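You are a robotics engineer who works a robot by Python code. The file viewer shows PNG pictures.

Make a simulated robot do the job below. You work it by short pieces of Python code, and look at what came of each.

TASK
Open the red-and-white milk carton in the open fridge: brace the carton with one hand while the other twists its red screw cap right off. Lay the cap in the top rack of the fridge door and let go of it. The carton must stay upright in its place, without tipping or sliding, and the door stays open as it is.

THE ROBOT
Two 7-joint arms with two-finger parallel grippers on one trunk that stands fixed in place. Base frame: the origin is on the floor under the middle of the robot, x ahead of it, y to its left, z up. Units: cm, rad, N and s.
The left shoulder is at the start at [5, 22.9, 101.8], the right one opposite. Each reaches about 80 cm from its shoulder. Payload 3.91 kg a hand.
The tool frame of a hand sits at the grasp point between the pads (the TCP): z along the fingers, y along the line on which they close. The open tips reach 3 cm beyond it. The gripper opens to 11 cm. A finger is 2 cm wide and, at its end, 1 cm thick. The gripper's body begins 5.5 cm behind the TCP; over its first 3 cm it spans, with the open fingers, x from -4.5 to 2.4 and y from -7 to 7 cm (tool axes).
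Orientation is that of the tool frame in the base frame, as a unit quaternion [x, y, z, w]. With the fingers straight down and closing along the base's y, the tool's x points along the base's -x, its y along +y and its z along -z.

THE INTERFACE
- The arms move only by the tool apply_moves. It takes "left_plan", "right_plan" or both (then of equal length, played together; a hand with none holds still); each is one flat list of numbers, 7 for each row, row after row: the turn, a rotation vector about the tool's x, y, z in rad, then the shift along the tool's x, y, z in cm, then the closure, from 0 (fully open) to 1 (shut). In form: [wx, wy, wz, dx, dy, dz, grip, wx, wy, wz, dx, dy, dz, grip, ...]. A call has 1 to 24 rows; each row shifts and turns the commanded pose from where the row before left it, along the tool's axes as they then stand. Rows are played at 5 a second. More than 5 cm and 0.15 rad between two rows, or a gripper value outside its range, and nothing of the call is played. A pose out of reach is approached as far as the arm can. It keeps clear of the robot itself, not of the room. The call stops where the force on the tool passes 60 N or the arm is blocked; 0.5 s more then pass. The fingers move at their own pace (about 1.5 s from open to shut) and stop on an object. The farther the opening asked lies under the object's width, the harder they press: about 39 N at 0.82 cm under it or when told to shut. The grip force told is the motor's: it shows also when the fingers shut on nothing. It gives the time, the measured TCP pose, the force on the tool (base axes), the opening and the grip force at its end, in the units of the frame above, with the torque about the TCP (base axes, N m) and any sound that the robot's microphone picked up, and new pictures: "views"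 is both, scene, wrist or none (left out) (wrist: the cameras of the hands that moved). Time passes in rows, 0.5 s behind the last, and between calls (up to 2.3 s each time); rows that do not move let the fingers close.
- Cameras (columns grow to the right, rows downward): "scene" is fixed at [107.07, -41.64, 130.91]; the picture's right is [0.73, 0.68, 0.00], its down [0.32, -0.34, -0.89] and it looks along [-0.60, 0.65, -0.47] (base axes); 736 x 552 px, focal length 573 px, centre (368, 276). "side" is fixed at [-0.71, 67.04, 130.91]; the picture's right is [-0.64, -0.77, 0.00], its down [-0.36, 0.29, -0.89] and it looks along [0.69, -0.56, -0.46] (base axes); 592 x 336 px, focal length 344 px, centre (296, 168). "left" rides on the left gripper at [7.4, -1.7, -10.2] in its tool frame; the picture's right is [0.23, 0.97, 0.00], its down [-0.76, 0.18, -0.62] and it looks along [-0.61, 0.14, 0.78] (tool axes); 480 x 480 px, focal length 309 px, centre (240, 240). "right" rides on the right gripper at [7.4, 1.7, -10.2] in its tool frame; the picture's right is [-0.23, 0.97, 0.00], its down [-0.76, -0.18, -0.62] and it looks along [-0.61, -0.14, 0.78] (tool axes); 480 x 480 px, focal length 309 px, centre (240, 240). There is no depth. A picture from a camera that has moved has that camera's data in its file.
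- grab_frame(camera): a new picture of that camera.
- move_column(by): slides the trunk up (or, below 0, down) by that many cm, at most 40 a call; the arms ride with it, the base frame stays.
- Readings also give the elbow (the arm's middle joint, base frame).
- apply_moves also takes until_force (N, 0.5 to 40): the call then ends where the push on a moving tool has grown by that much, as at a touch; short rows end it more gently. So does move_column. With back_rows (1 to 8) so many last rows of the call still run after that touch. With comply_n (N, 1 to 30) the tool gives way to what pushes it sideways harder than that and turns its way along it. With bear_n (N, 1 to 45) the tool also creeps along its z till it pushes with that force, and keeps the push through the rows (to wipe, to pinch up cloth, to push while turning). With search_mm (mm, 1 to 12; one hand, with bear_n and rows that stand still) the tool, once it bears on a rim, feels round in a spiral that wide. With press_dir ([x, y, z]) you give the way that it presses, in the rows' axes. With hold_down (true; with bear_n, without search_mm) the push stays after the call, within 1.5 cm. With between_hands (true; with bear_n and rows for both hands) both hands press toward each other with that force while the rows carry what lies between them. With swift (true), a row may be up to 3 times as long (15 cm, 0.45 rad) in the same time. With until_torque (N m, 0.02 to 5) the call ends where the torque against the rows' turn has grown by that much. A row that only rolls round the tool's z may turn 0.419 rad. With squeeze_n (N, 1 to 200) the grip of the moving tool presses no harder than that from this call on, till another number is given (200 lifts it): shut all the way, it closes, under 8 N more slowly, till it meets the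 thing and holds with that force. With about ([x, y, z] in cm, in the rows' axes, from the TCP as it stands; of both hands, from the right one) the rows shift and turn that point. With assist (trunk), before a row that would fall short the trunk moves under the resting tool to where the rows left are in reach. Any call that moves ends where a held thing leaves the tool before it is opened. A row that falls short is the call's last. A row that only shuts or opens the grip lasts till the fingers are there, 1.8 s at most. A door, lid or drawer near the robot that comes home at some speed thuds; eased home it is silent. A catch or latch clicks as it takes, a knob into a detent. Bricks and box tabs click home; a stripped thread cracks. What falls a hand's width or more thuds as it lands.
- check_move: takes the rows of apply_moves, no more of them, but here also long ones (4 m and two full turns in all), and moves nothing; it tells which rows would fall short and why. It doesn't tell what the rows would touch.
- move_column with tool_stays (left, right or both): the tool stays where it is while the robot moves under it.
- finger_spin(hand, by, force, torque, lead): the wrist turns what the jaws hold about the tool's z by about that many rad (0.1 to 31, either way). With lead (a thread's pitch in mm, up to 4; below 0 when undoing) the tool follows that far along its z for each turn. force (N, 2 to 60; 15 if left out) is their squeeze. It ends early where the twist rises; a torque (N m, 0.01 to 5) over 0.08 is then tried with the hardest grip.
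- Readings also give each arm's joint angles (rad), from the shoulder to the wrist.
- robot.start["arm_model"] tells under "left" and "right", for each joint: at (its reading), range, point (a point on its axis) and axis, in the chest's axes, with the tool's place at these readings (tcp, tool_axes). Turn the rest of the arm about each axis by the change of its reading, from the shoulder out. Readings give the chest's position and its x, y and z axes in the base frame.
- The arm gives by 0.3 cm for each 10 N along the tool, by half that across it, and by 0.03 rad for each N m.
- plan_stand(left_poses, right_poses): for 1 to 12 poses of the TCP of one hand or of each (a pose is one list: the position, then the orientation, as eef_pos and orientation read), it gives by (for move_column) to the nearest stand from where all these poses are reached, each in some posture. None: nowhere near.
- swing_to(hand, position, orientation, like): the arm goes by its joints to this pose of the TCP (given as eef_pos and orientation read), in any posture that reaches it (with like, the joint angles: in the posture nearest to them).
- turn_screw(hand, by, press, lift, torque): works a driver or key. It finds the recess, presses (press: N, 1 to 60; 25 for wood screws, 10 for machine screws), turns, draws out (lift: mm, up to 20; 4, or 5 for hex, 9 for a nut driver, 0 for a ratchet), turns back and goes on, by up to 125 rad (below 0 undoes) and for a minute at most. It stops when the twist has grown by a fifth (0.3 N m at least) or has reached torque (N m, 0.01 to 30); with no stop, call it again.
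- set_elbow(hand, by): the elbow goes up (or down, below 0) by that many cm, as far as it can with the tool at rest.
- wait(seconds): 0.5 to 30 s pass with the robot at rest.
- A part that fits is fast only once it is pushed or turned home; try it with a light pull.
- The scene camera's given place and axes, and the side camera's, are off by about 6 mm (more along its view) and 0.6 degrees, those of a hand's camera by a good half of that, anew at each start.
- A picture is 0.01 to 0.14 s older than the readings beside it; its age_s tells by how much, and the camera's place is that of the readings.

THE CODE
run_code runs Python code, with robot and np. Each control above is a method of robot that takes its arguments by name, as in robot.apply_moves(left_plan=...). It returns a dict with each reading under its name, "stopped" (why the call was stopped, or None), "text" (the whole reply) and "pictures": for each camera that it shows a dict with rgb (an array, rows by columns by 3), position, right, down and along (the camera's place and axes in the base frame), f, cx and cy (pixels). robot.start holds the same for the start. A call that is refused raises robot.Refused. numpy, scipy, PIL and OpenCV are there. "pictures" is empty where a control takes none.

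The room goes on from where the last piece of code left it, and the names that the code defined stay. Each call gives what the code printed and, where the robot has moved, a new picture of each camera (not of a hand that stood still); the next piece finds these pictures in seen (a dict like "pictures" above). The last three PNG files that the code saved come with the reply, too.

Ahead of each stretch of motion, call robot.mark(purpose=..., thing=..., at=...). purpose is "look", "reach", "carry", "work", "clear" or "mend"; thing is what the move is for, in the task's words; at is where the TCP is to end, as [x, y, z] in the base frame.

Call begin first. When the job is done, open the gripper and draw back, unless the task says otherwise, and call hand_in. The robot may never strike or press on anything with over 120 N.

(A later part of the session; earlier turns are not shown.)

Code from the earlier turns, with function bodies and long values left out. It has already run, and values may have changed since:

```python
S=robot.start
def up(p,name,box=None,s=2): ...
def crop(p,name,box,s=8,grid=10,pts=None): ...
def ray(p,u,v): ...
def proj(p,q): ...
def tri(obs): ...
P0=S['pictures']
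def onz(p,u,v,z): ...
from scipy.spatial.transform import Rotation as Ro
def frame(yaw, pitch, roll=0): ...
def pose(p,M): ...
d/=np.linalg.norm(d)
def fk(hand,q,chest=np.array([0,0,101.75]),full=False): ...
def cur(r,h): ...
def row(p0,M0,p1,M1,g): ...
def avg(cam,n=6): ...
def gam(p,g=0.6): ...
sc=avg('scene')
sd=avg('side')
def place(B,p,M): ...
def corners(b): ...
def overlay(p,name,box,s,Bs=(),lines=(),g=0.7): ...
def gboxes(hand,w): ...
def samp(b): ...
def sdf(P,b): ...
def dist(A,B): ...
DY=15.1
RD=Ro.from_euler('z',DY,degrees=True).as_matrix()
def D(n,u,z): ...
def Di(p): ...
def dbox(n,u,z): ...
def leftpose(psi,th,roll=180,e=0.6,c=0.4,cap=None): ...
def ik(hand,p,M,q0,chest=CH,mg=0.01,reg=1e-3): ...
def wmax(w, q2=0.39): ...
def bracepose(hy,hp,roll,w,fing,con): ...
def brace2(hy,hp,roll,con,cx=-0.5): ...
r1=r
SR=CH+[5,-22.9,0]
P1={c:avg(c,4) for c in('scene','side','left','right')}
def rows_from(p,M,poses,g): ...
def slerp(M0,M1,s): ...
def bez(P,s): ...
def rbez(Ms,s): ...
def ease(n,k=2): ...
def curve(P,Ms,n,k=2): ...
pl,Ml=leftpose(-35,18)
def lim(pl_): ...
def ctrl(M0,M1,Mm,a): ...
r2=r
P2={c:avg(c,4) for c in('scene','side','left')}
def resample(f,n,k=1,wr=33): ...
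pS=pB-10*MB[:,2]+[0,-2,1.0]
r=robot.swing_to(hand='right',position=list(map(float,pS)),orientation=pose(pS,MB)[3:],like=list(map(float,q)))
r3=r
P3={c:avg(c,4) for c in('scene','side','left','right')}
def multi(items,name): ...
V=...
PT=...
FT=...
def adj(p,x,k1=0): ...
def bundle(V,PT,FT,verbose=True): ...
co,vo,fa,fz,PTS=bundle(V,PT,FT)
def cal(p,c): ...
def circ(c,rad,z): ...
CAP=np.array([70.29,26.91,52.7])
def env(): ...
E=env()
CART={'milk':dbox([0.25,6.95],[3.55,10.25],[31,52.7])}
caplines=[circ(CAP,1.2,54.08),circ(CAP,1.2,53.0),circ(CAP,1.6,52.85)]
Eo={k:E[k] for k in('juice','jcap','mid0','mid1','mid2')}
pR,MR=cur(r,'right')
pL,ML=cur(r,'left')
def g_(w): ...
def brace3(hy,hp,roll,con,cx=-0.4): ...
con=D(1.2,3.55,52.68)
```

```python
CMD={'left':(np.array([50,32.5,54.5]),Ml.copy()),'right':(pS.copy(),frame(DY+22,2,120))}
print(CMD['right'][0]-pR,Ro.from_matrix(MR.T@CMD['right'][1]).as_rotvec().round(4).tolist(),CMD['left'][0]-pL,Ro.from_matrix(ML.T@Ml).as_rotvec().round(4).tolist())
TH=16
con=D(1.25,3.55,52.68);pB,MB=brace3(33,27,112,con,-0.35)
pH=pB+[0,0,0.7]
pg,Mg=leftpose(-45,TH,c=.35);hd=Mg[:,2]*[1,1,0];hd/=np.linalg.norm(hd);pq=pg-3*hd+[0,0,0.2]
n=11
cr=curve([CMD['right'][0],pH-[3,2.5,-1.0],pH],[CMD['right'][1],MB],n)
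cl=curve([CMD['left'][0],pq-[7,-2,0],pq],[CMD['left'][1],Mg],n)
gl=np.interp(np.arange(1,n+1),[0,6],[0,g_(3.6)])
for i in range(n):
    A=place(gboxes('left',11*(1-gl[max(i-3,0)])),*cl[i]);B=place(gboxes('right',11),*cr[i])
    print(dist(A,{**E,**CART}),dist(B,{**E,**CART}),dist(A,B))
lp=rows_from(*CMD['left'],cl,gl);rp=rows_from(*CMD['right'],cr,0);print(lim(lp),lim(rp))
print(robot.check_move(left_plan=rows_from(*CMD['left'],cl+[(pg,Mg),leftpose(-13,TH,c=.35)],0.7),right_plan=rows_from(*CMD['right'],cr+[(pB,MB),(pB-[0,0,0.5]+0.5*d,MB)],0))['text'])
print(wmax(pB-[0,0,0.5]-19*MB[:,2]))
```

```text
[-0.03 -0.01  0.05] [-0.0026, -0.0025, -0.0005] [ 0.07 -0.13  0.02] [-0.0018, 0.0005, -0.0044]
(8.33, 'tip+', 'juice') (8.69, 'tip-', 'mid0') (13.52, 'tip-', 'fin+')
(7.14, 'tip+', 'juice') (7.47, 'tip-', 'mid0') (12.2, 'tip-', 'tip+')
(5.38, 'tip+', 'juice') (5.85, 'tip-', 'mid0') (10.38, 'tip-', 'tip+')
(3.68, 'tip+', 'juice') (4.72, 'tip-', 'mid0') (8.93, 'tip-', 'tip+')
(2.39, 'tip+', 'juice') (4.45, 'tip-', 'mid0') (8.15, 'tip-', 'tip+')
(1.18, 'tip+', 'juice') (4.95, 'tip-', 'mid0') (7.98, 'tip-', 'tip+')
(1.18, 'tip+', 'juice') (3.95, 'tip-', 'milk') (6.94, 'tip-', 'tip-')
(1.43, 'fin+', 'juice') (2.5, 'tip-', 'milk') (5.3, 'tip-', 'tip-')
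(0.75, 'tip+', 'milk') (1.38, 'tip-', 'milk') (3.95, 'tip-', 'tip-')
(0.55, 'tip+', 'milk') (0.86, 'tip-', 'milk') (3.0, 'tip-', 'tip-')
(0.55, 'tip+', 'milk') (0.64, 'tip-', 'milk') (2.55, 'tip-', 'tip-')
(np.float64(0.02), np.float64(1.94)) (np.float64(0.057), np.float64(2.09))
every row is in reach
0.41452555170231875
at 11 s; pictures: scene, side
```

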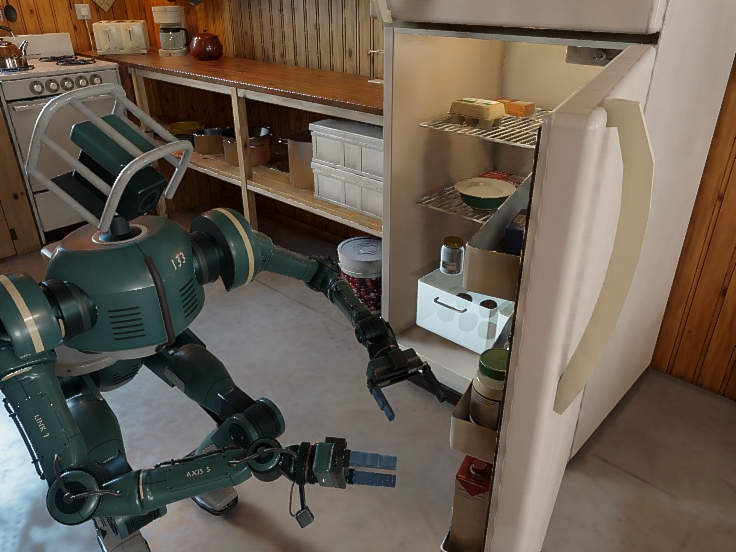

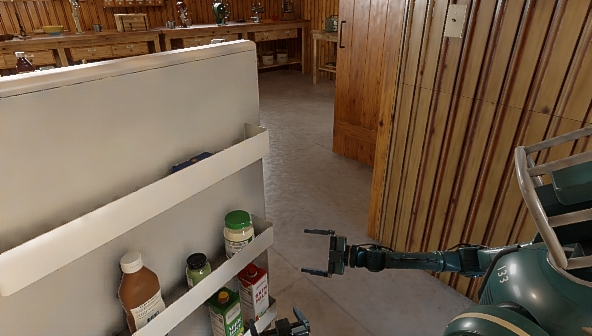

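```python
GRIP={'left':0.,'right':0.}
LOG=[]
def brief(r):
    s='t=%.1f stop=%s'%(r['time'],r['stopped'])
    for h in('left','right'):
        p,M=cur(r,h)
        s+='\n %s nuz=%s dev=%s rot=%s F=%s T=%s open=%.2f grip=%.1f q=%s'%(h[0],Di(p),RD.T@(p-CMD[h][0]),np.degrees(RD.T@Ro.from_matrix(M@CMD[h][1].T).as_rotvec()),(RD.T@r[h+'_wrist_force']).round(1),RD.T@r[h+'_torque'],r[h+'_opening'],r[h+'_grip_force'],np.array(r[h+'_joint angles']))
    known=('time','left_eef','left_orient','left_wrist_force:','left_torque:','left_open','left_grip','left_joint','left_elbow','right_eef','right_orient','right_wrist_force:','right_torque:','right_open','right_grip','right_joint','right_elbow','chest axes','trunk')
    s+='\n '+' | '.join(l for l in r['text'].split('\n') if not l.startswith(known))
    print(s)
def go(left=None,right=None,gl=None,gr=None,show=True,**kw):
    a={}
    for h,ps,g in(('left',left,gl),('right',right,gr)):
        if ps is not None: a[h+'_plan']=rows_from(*CMD[h],ps,GRIP[h] if g is None else g)
    r=robot.apply_moves(**a,**kw)
    for h,ps,g in(('left',left,gl),('right',right,gr)):
        if ps is not None:
            CMD[h]=(np.array(ps[-1][0],float),ps[-1][1]) if not r['stopped'] else cur(r,h)
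            if g is not None: GRIP[h]=float(g[-1] if np.ndim(g) else g)
    LOG.append(r)
    if show: brief(r)
    return r
pq=pg-3.5*hd+[0,0,0.35];n=15
cr=curve([CMD['right'][0],pH-[3,2.5,-1.0],pH],[CMD['right'][1],MB],n,3)
cl=curve([CMD['left'][0],pq-[7,-1,0],pq],[CMD['left'][1],Mg],n,3)
gl=np.interp(np.arange(1,n+1),[0,5],[0,g_(3.6)])
robot.mark(purpose='reach',thing='milk carton',at=list(map(float,pB)))
r=go(cl,cr,gl,0);r4=r;P4={c:avg(c,4) for c in('scene','side','left','right')}
```

```text
t=14.1 stop=None
 l nuz=[-0.26 10.72 55.32] dev=[ 0.02 -0.08  0.13] rot=[-0.06  0.22 -0.13] F=[ 0.4 -0.2 -0.4] T=[ 0.03 -0.03 -0.05] open=3.63 grip=0.1 q=[ 0.67  0.8  -0.65  1.32  1.73 -0.41 -0.8 ]
 r nuz=[-3.89  2.33 50.1 ] dev=[0.04 0.08 0.02] rot=[-0.01 -0.06  0.15] F=[ 0.6 -0.3  0. ] T=[0.01 0.01 0.  ] open=11.02 grip=0.0 q=[ 1.4  -0.38 -2.41  0.49  0.85  0.06  0.14]
 left joints allow a turn about the tool's z of: [2.094, -4.538] | right joints allow a turn about the tool's z of: [3.316, -5.061] | chest position: [0.05, 0.05, 77.95]
at 14 s; pictures: scene, right, left, side
```

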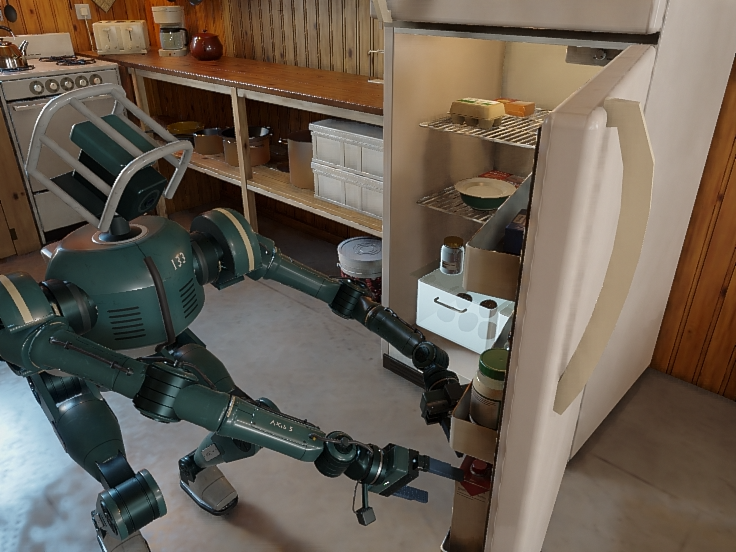

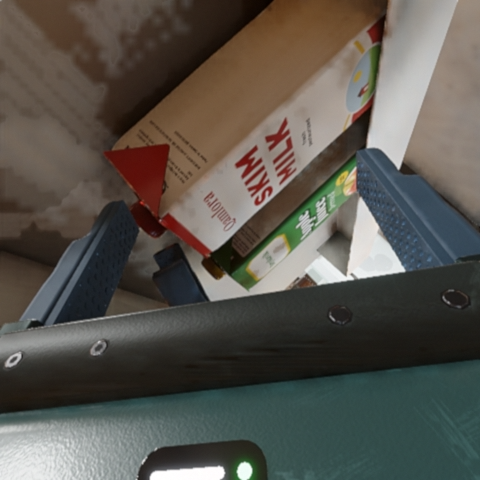

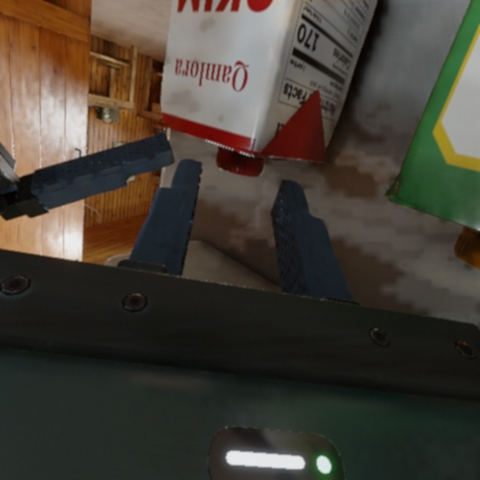

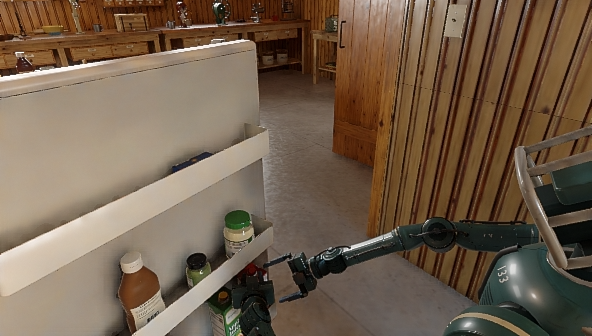

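```python
CART={'milk':dbox([0.3,6.9],[3.6,10.2],[31,52.68])}
caplines=[circ(CAP,1.22,54.08),circ(CAP,1.22,53.0)]
def fingers(r):
    return [{k:v for k,v in place(gboxes(h,r[h+'_opening']),*cur(r,h)).items() if k[:3] in('tip','fin')} for h in('left','right')]
overlay(cal(P4['left'],'left'),'a.png',(120,70,340,230),6,[CART]+fingers(r),caplines,0.55)
overlay(cal(P4['right'],'right'),'b.png',(85,130,235,300),7,[CART]+fingers(r),caplines,0.55)
overlay(cal(P4['scene'],'scene'),'c.png',(425,440,505,510),14,[CART]+fingers(r),caplines,0.55)
```

```text
at 14 s; pictures: a.png, b.png, c.png
```

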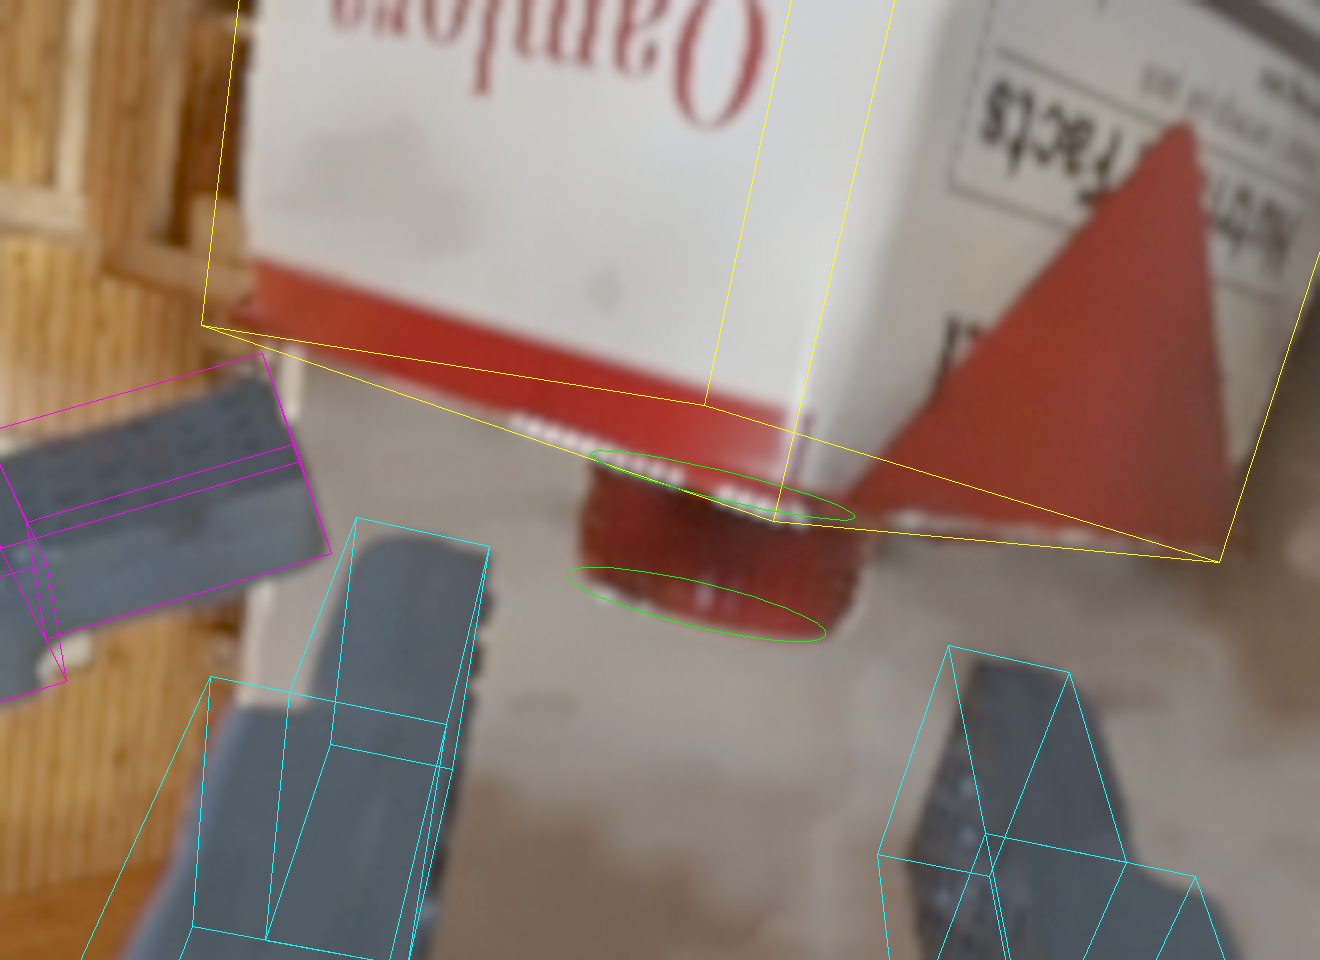

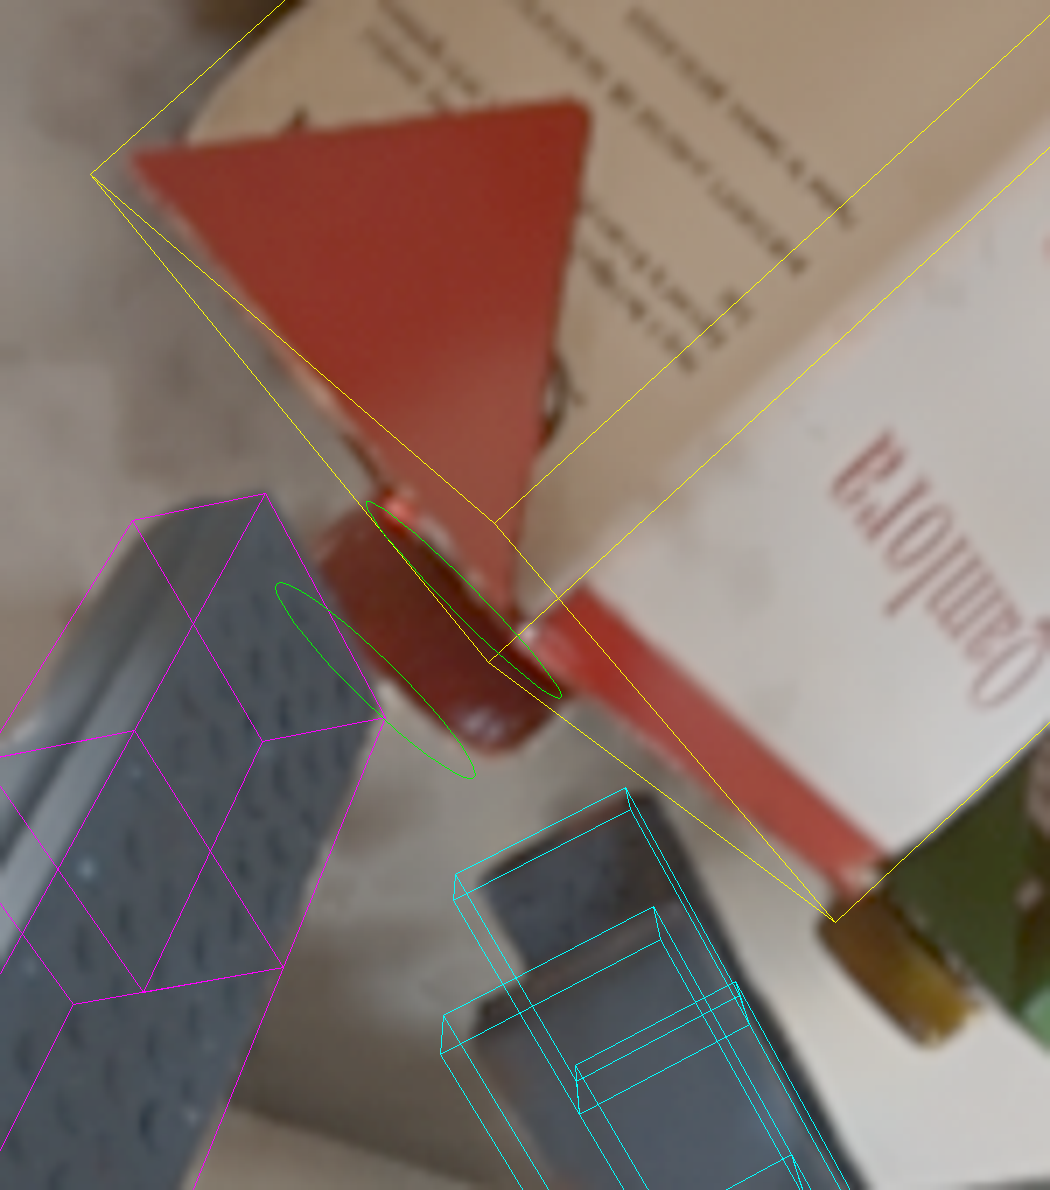

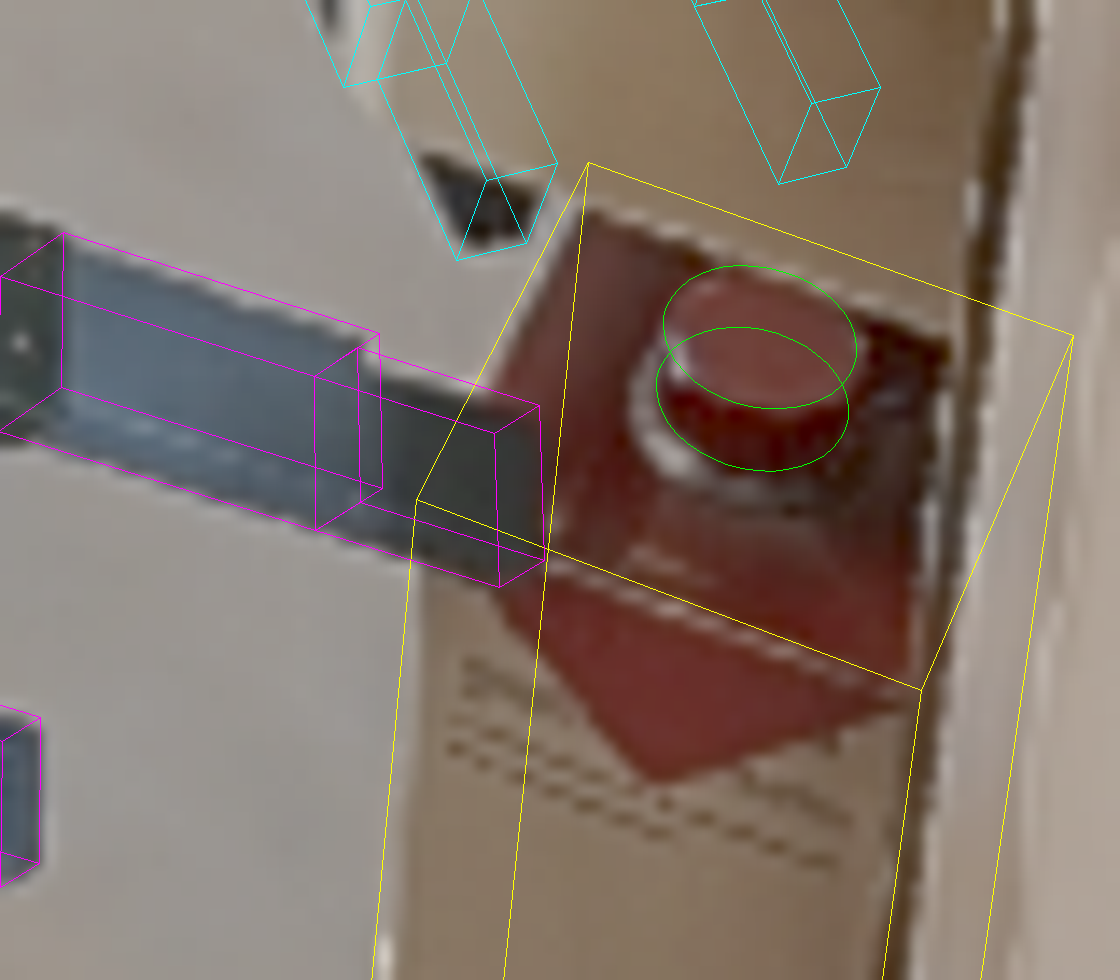

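```python
crop(gam(P4['left'],0.55),'a.png',(145,80,335,200),7.5)
crop(gam(P4['right'],0.55),'b.png',(95,135,235,275),8)
```

```text
at 14 s; pictures: a.png, b.png
```

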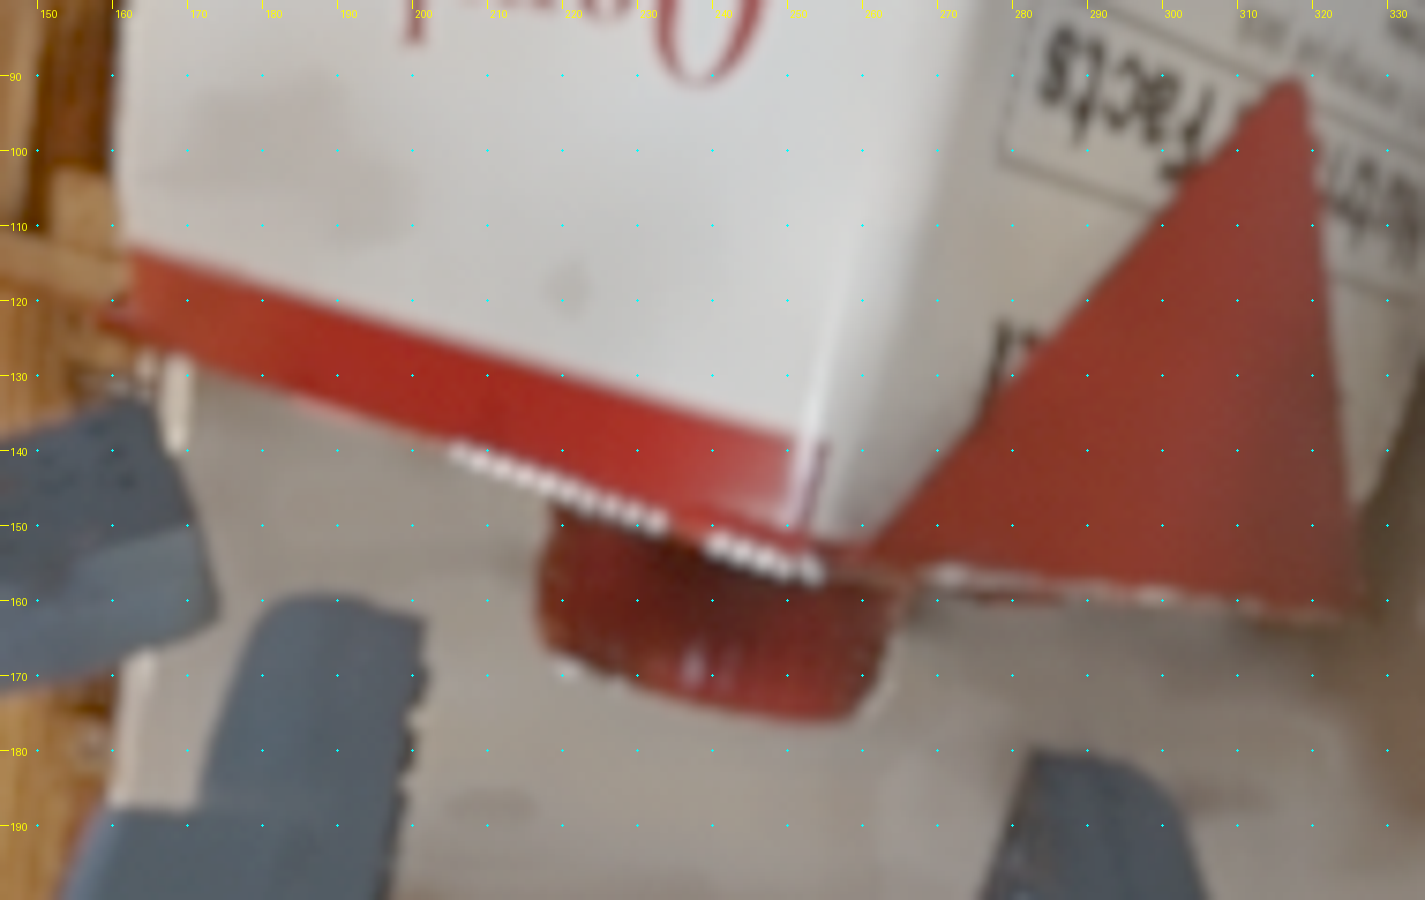

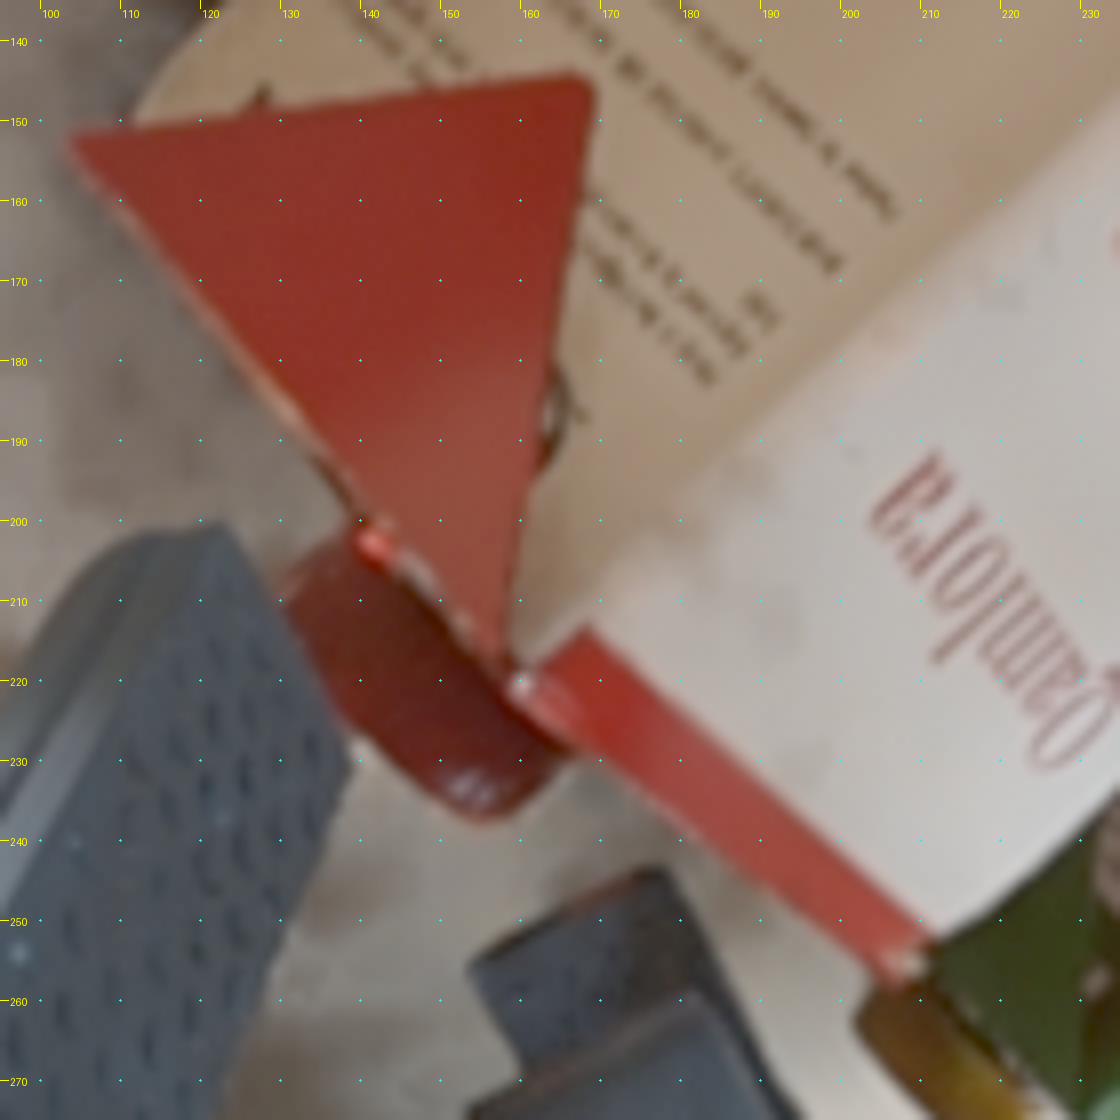

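```python
MOUNT={}
for h,s in(('left',-1),('right',1)):
    al=np.array([-0.6067,-0.1417*s,0.7822]);ri=np.array([-0.2274*s,0.9738,0]);al/=np.linalg.norm(al);ri-=al*(ri@al);ri/=np.linalg.norm(ri)
    MOUNT[h]=(np.array([7.42,1.73*s,-10.18]),np.c_[ri,np.cross(al,ri),al])
def best(r,h,pic=None,cmd=None):
    p,M=cur(r,h);pf,Mf=fk(h,r[h+'_joint angles'],np.array([0.03,0.03,101.75 if r['chest position'][2]>100 else 78.0]))
    ps=[p,p,pf];Ms=[M,M,Mf]
    if pic is not None:
        Mc=np.c_[pic['right'],pic['down'],pic['along']]@MOUNT[h][1].T;Ms.append(Mc);ps.append(pic['position']-M@MOUNT[h][0])
    if cmd is not None: ps+= [cmd[0]];Ms+=[cmd[1]]
    return np.mean(ps,0),Ro.from_matrix(Ms).mean().as_matrix()
def handcam(pic,h,p,M):
    q=dict(pic);q['position']=p+M@MOUNT[h][0];q['right'],q['down'],q['along']=(M@MOUNT[h][1]).T;return q
def mk(r,P,cmd=None):
    rr={};pp={}
    for h in('left','right'):
        p,M=best(r,h,P.get(h),None if cmd is None else cmd[h]);rr[h+'_eef_pos']=p;rr[h+'_orientation']=Ro.from_matrix(M).as_quat();rr[h+'_opening']=r[h+'_opening']
        if h in P: pp[h]=handcam(P[h],h,p,M)
    return rr,pp
b0,c0=mk(S,P0);b1,c1=mk(r1,P1);b2,c2=mk(r2,P2);b3,c3=mk(r3,P3);b4,c4=mk(r4,P4,CMD)
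V={'sc':('scene',sc,None),'sd':('side',sd,None),'L0':('left',c0['left'],b0),'R0':('right',c0['right'],b0),'L1':('left',c1['left'],b1),'R1':('right',c1['right'],b1),'L2':('left',c2['left'],b2),'R3':('right',c3['right'],b3),'L4':('left',c4['left'],b4),'R4':('right',c4['right'],b4)}
mp={id(S):b0,id(r2):b2,id(r3):b3}
FT2=[(v,h,mp[id(rr)],a,u,w,s) for v,h,rr,a,u,w,s in FT]
FT2+=[('L4','left',b4,(1,-1.85),201.7,162.3,.8),('L4','left',b4,(1,1.85),282.3,179.5,.8),('L4','right',b4,(1,-5.5),164,132,1),('L4','right',b4,(-1,-5.5),170,149,1),('R4','left',b4,(1,-1.85),178,243.2,1.2)]
PT2={k:list(v) for k,v in PT.items()}
PT2['captop']+=[('L4',237.7,170.2),('R4',141.5,224.3)]
PT2['apexF']+=[('R4',170,143.5)];PT2['apexH']+=[('L4',318.3,88.5)]
PT2['bandF']+=[('L4',162.5,112.7),('R4',168.3,213)];PT2['bandH']+=[('L4',255.7,139),('R4',212,252.3)]
PT2['topBF']+=[('R4',103,152)];PT2['topFF']=[('L2',200.7,136.3),('L4',157.3,122),('R4',157.5,220.5)];PT2['Q']+=[('L4',240,77.5),('R4',229,222)]
PT2['topBH']=[('L2',287,154.5),('L4',327,162)]
co,vo,fa,fz,PTS=bundle(V,PT2,FT2);print();print({c:(v[:3],np.degrees(v[3:])) for c,v in co.items()},fa,fz)
for h in('left','right'): print(h,RD.T@(b4[h+'_eef_pos']-CMD[h][0]))
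print({k:v[:3] for k,v in vo.items()})
```

```text
captop [70.29 26.92 54.  ] [ 3.61  6.92 54.  ] [[-0.5, 0.1], [0.2, 0.8], [-0.2, 0.4], [-0.4, 0.5], [-0.3, -0.7], [-0.0, -0.0], [-1.0, 0.0], [0.3, -0.6], [0.3, 0.2], [0.2, 0.4]]
apexF [71.26 23.76 49.4 ] [ 3.73  3.61 49.4 ] [[0.7, 0.1], [-0.2, -0.6], [0.4, -0.3], [-0.6, -0.3]]
apexH [69.16 30.28 49.48] [ 3.4  10.45 49.48] [[-0.0, -0.1], [-0.3, 0.2], [-0.0, 0.0]]
bandF [68.07 23.15 51.99] [ 0.5   3.86 51.99] [[-0.0, 0.1], [0.2, 0.2], [-0.3, -0.1], [0.9, 0.2], [0.9, -0.3], [1.1, -0.5], [-0.3, -0.2], [-0.6, -0.3]]
bandH [66.35 29.15 51.96] [ 0.4  10.1  51.96] [[2.6, 0.3], [-0.1, 0.3], [-1.6, -0.3], [-0.4, -0.5], [-0.4, 1.1], [-0.4, 0.3], [0.2, -0.6]]
topFF [68.05 22.93 52.56] [ 0.41  3.65 52.56] [[0.0, -0.0], [-0.3, 1.3], [0.6, -0.9]]
topBF [74.17 24.49 52.53] [ 6.73  3.56 52.53] [[0.7, -0.4], [0.3, -0.0], [0.0, -0.1], [-0.4, 0.3]]
Q [66.65 27.82 49.91] [ 0.34  8.74 49.91] [[-0.1, -1.0], [-0.4, 0.2], [-0.8, 0.9], [0.3, -0.3], [-0.4, 2.3]]
midTBF [76.73 21.67 68.98] [ 8.47  0.17 68.98] [[-0.0, -0.0], [0.4, -0.0], [0.3, 0.1]]
midTFF [68.54 19.41 68.79] [-0.03  0.12 68.79] [[0.6, 1.1], [-0.2, -0.8], [0.3, 0.0], [-0.5, 0.2], [0.2, 0.9]]
midBFF [68.65 19.38 62.34] [ 0.06  0.06 62.34] [[-0.1, 0.2], [-0.4, -0.5], [-0.6, 1.3], [0.5, -0.1], [1.1, -0.6], [-1.3, 1.0]]
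yellow [66.99 38.52 54.03] [ 3.45 18.97 54.03] [[-0.3, -0.6], [0.2, -0.2], [0.5, 0.4], [0.6, -0.8], [-0.4, -0.2]]
mayo [70.16 29.93 75.15] [ 4.28  9.86 75.15] [[0.3, -0.2], [0.4, 0.4], [-0.2, -0.0]]
topBH [72.32 31.05 52.5 ] [ 6.65 10.38 52.5 ] [[0.0, 0.1], [-0.0, -0.0]]
L2 left [ 0.03 -0.22]; L2 left [0.27 0.06]; L2 left [ 0.07 -0.03]; L2 left [-0.42  0.27]; R3 right [-0.01 -0.01]; R3 right [0.04 0.06]; R3 right [-0.01  0.12]; R3 right [-0.43 -0.19]; sc right [-0.13 -0.3 ]; sc right [-0.01 -1.42]; sc right [-0.06  0.89]; sc right [ 0.27 -0.1 ]; sd right [ 0.46 -0.23]; sd right [ 0.19 -0.53]; sc left [0.31 0.9 ]; sc left [0.32 0.86]; sc right [-0.54  0.12]; sc right [ 0.26 -0.57]; sc left [-0.53  0.31]; sc left [-0.14 -0.24]; sd left [-0.19  0.8 ]; L4 left [1.37 0.29]; L4 left [-0.37  0.05]; L4 right [-0.2  -2.12]; L4 right [-0.06 -2.08]; R4 left [ 2.82 15.16]; 
{'scene': (array([-0.  , -0.18, -0.41]), array([ 0.28, -0.21,  0.02])), 'side': (array([-0.12,  0.19,  0.12]), array([ 0.32, -0.04,  0.21])), 'left': (array([0.07, 0.19, 0.38]), array([0.03, 0.04, 0.03])), 'right': (array([-0.12, -0.04,  0.24]), array([-0.08,  0.59, -0.12]))} 0.946388435405066 2.988516188371957
left [ 0.   -0.01  0.08]
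right [0.04 0.04 0.  ]
{'L0': array([ 0.,  0., -0.]), 'R0': array([-0.  ,  0.01,  0.01]), 'L1': array([ 0.01, -0.  ,  0.  ]), 'R1': array([ 0.  , -0.01,  0.  ]), 'L2': array([-0.  ,  0.  ,  0.01]), 'R3': array([ 0.04, -0.03,  0.01]), 'L4': array([-0.01, -0.  , -0.01]), 'R4': array([-0.04,  0.02, -0.01])}
at 14 s; pictures: none, as the robot has not moved
```

```python
FT2[-1]=('R4','left',b4,(1,1.85),178,243.2,1.2)
co,vo,fa,fz,PTS=bundle(V,PT2,FT2,False);print({k:Di(PTS[k]) for k in('captop','topFF','topBF','topBH','apexF','apexH')})
con=D(1.25,3.65,52.58);pB,MB=brace3(33,27,112,con,-0.35)
robot.mark(purpose='work',thing='milk carton',at=list(map(float,pB)))
r=go(right=[(pB+[0,0,dz],MB) for dz in(0.55,0.3,0.1,-0.05,-0.15,-0.22)])
```

```text
{'captop': array([ 3.63,  6.9 , 54.01]), 'topFF': array([ 0.42,  3.62, 52.57]), 'topBF': array([ 6.73,  3.54, 52.54]), 'topBH': array([ 6.72, 10.35, 52.51]), 'apexF': array([ 3.73,  3.59, 49.41]), 'apexH': array([ 3.41, 10.44, 49.48])}
t=15.4 stop=None
 l nuz=[-0.25 10.74 55.32] dev=[ 0.03 -0.07  0.13] rot=[-0.08  0.23 -0.29] F=[-0.1  1.5  0.1] T=[ 0.    0.01 -0.01] open=3.63 grip=0.1 q=[ 0.67  0.8  -0.65  1.32  1.73 -0.41 -0.8 ]
 r nuz=[-3.86  2.33 49.13] dev=[ 0.07 -0.03  0.07] rot=[-0.09 -0.13  0.09] F=[-0.8 -0.2 -0.9] T=[0.02 0.03 0.01] open=11.02 grip=0.0 q=[ 1.36 -0.41 -2.47  0.43  0.86  0.09  0.18]
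 right joints allow a turn about the tool's z of: [2.967, -4.712] | chest position: [0.05, 0.05, 77.95]
at 15 s; pictures: scene, right, side
```

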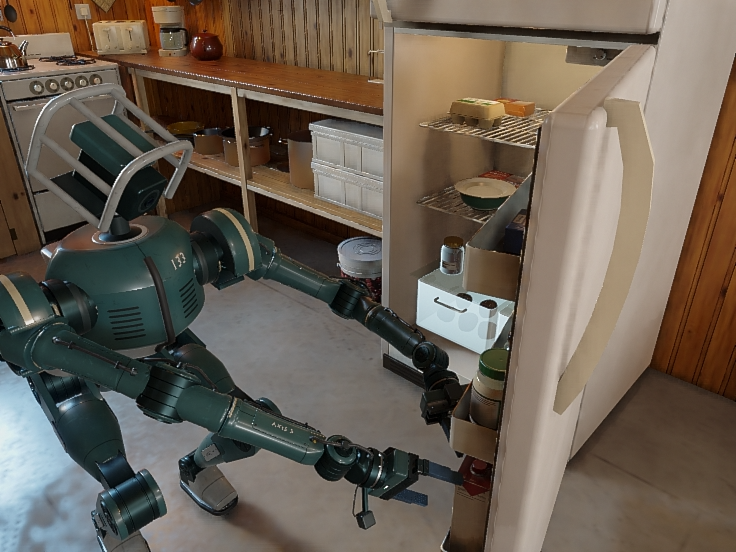

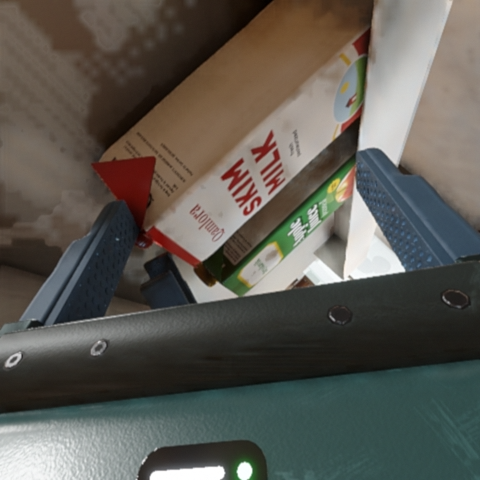

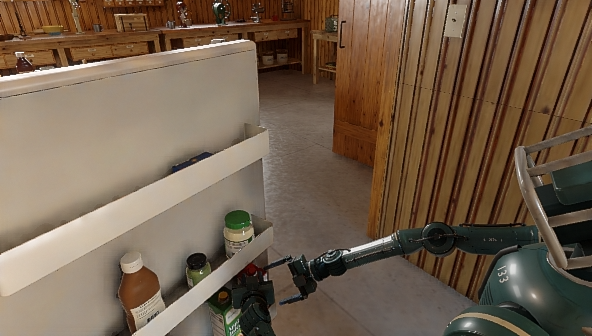

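```python
import cv2
r5=r;P5={c:avg(c,4) for c in('scene','side','left','right')}
def shift(a,b,box):
    A=cv2.cvtColor(a['rgb'],cv2.COLOR_RGB2GRAY).astype(np.float32);B=cv2.cvtColor(b['rgb'],cv2.COLOR_RGB2GRAY).astype(np.float32)
    T=A[box[1]:box[3],box[0]:box[2]];W=np.array([[1,0,box[0]],[0,1,box[1]]],np.float32)
    try: cc,W=cv2.findTransformECC(T,B,W,cv2.MOTION_TRANSLATION,(3,100,1e-5),None,1)
    except Exception as e: return None
    return np.array([W[0,2]-box[0],W[1,2]-box[1],cc])
print(shift(P4['left'],P5['left'],(172,50,255,100)),shift(P4['left'],P5['left'],(280,20,345,130)))
multi([(gam(P4['left'],0.5),(125,90,205,180),8),(gam(P5['left'],0.5),(125,90,205,180),8)],'a.png')
crop(gam(P5['right'],0.5),'b.png',(85,150,205,270),9)
```

```text
[-0.37 -0.1   0.99] [-0.47 -0.05  0.99]
at 15 s; pictures: a.png, b.png
```

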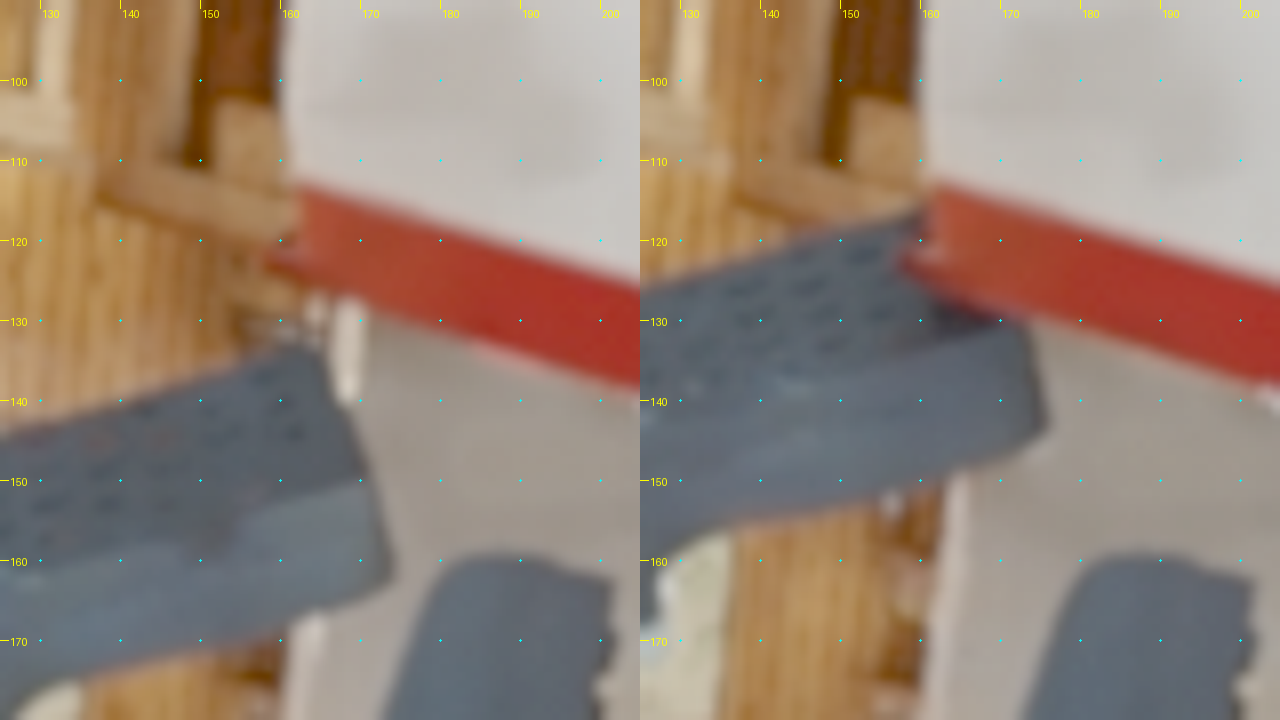

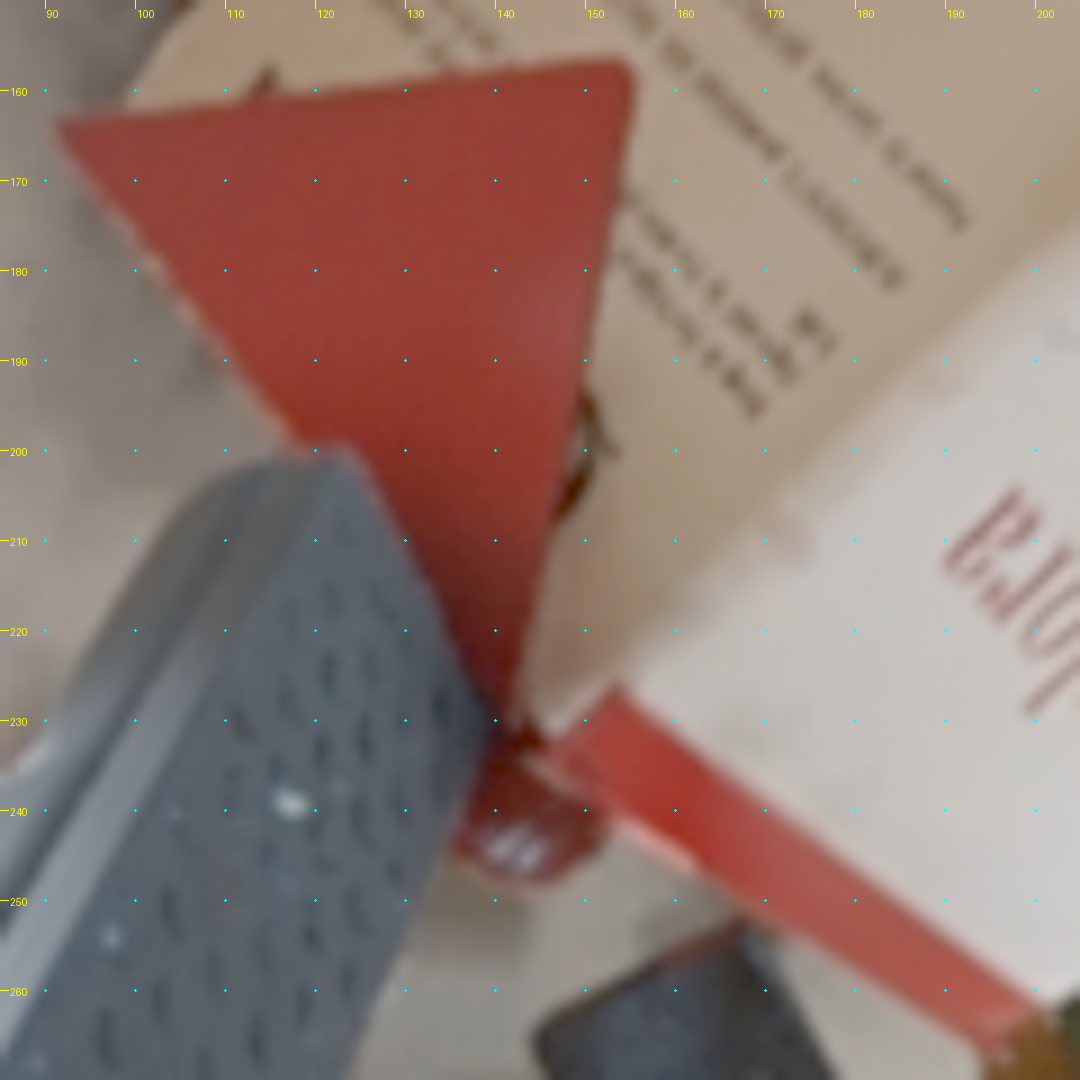

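```python
r=go(right=[(pB+RD@[0,0.05,dz],MB) for dz in(-0.32,-0.42,-0.52)])
def cartshift(ref,n=2):
    p=avg('left',n);print('carton',shift(ref,p,(172,50,255,100)),shift(ref,p,(280,20,345,130)),'juice',shift(ref,p,(415,90,475,200)),'room',shift(ref,p,(60,40,155,110)));return p
p=cartshift(P4['left'])
multi([(gam(P5['left'],0.5),(125,90,205,180),8),(gam(p,0.5),(125,90,205,180),8)],'a.png')
```

```text
t=16.2 stop=None
 l nuz=[-0.25 10.73 55.33] dev=[ 0.03 -0.08  0.14] rot=[-0.08  0.23 -0.29] F=[ 0.6 -0.5  0.6] T=[-0.01 -0.02  0.01] open=3.63 grip=0.0 q=[ 0.67  0.8  -0.65  1.32  1.73 -0.41 -0.8 ]
 r nuz=[-3.94  2.37 48.87] dev=[-0.01 -0.04  0.11] rot=[-0.09 -0.13  0.09] F=[-1.3 -0.1 -0.3] T=[ 0.03 -0.07 -0.03] open=11.02 grip=0.1 q=[ 1.35 -0.42 -2.49  0.4   0.86  0.09  0.2 ]
 right joints allow a turn about the tool's z of: [2.967, -4.712] | chest position: [0.04, 0.05, 77.95]
carton [-0.09 -0.47  1.  ] [-0.11 -0.48  0.99] juice [-0.29 -0.56  1.  ] room [-0.47 -0.28  0.98]
at 16 s; pictures: scene, right, side, a.png
```

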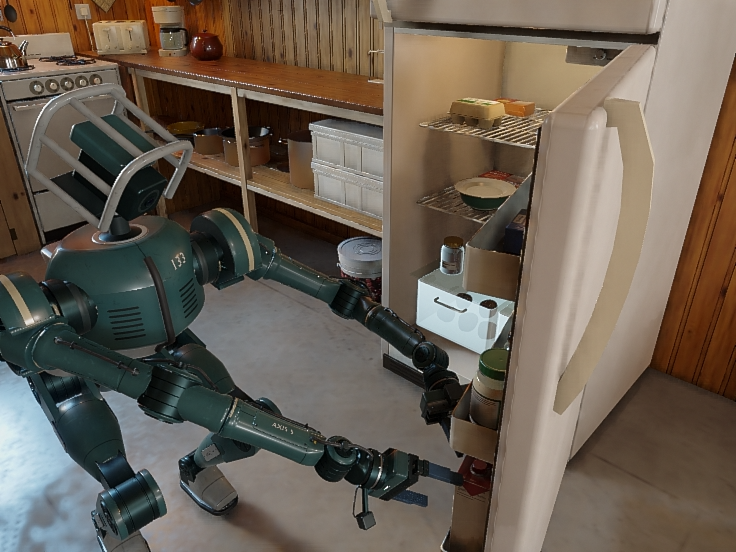

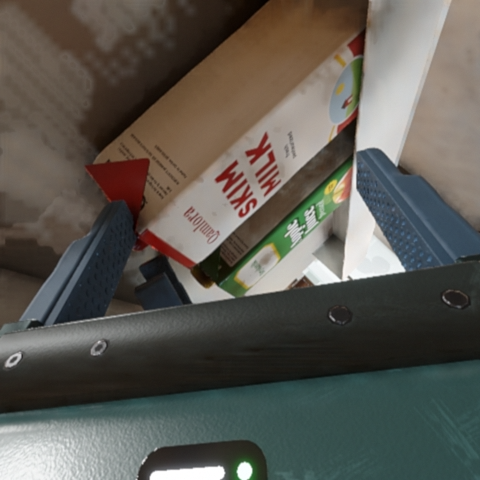

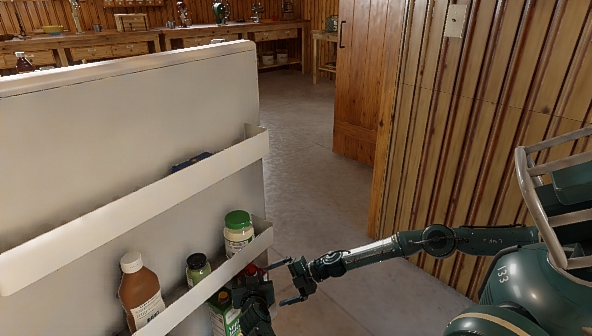

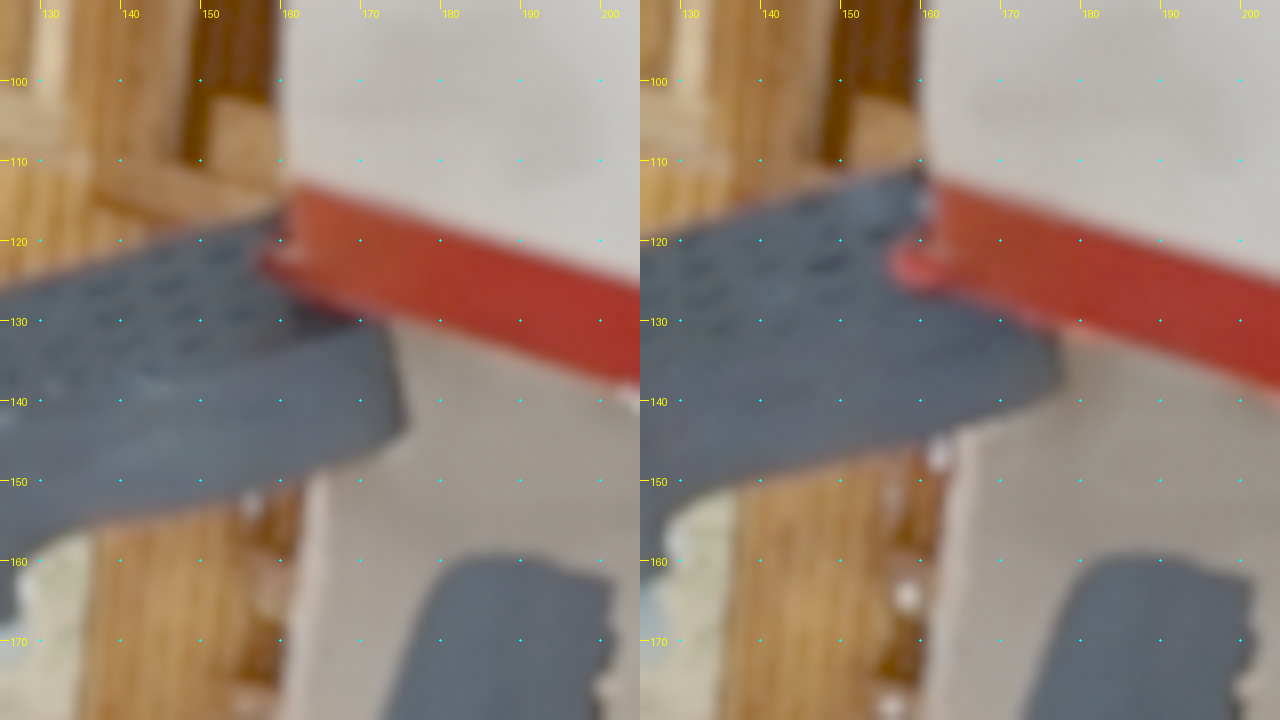

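```python
r6=r;P6={c:avg(c,4) for c in('scene','left','right')}
p0,M0=CMD['right']
for dv in([0,0,-0.4],[0,0,-0.8],[0,0,-1.2],[0,0.6,-0.6],[0.4,0,-0.6],[0.8,0,-0.6],[1.2,0,-0.6]):
    print(dv,round(wmax(p0+RD@dv-19*M0[:,2]),2),robot.check_move(right_plan=rows_from(p0,M0,[(p0+RD@dv,M0)],0))['text'][:150])
b6,c6=mk(r6,P6)
CART={'milk':dbox([0.3,6.9],[3.65,10.3],[31,52.58])}
overlay(cal(c6['right'],'right'),'a.png',(75,140,215,280),8,[CART]+fingers(b6),[],0.5)
overlay(cal(P6['scene'],'scene'),'b.png',(425,440,505,510),14,[],[],0.55)
print(r6['right_joint angles'],r6['right_elbow'])
```

```text
[0, 0, -0.4] 0.19 every row is in reach
[0, 0, -0.8] 0.06 every row is in reach
[0, 0, -1.2] -0.08 every row is in reach
[0, 0.6, -0.6] -0.1 every row is in reach
[0.4, 0, -0.6] -0.23 every row is in reach
[0.8, 0, -0.6] -0.58 right hand would fall short: row 1 (row 1: joint 2 at its end (1 is at the shoulder); short by 0.9 cm and 0.0 rad; no clear posture reaches the last p
[1.2, 0, -0.6] -0.93 right hand would fall short: row 1 (row 1: joint 2 at its end (1 is at the shoulder); short by 1.3 cm and 0.0 rad; no clear posture reaches the last p
[1.346, -0.422, -2.491, 0.4, 0.857, 0.094, 0.199] [31.9, -9.03, 70.57]
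at 16 s; pictures: scene, side, a.png, b.png
```

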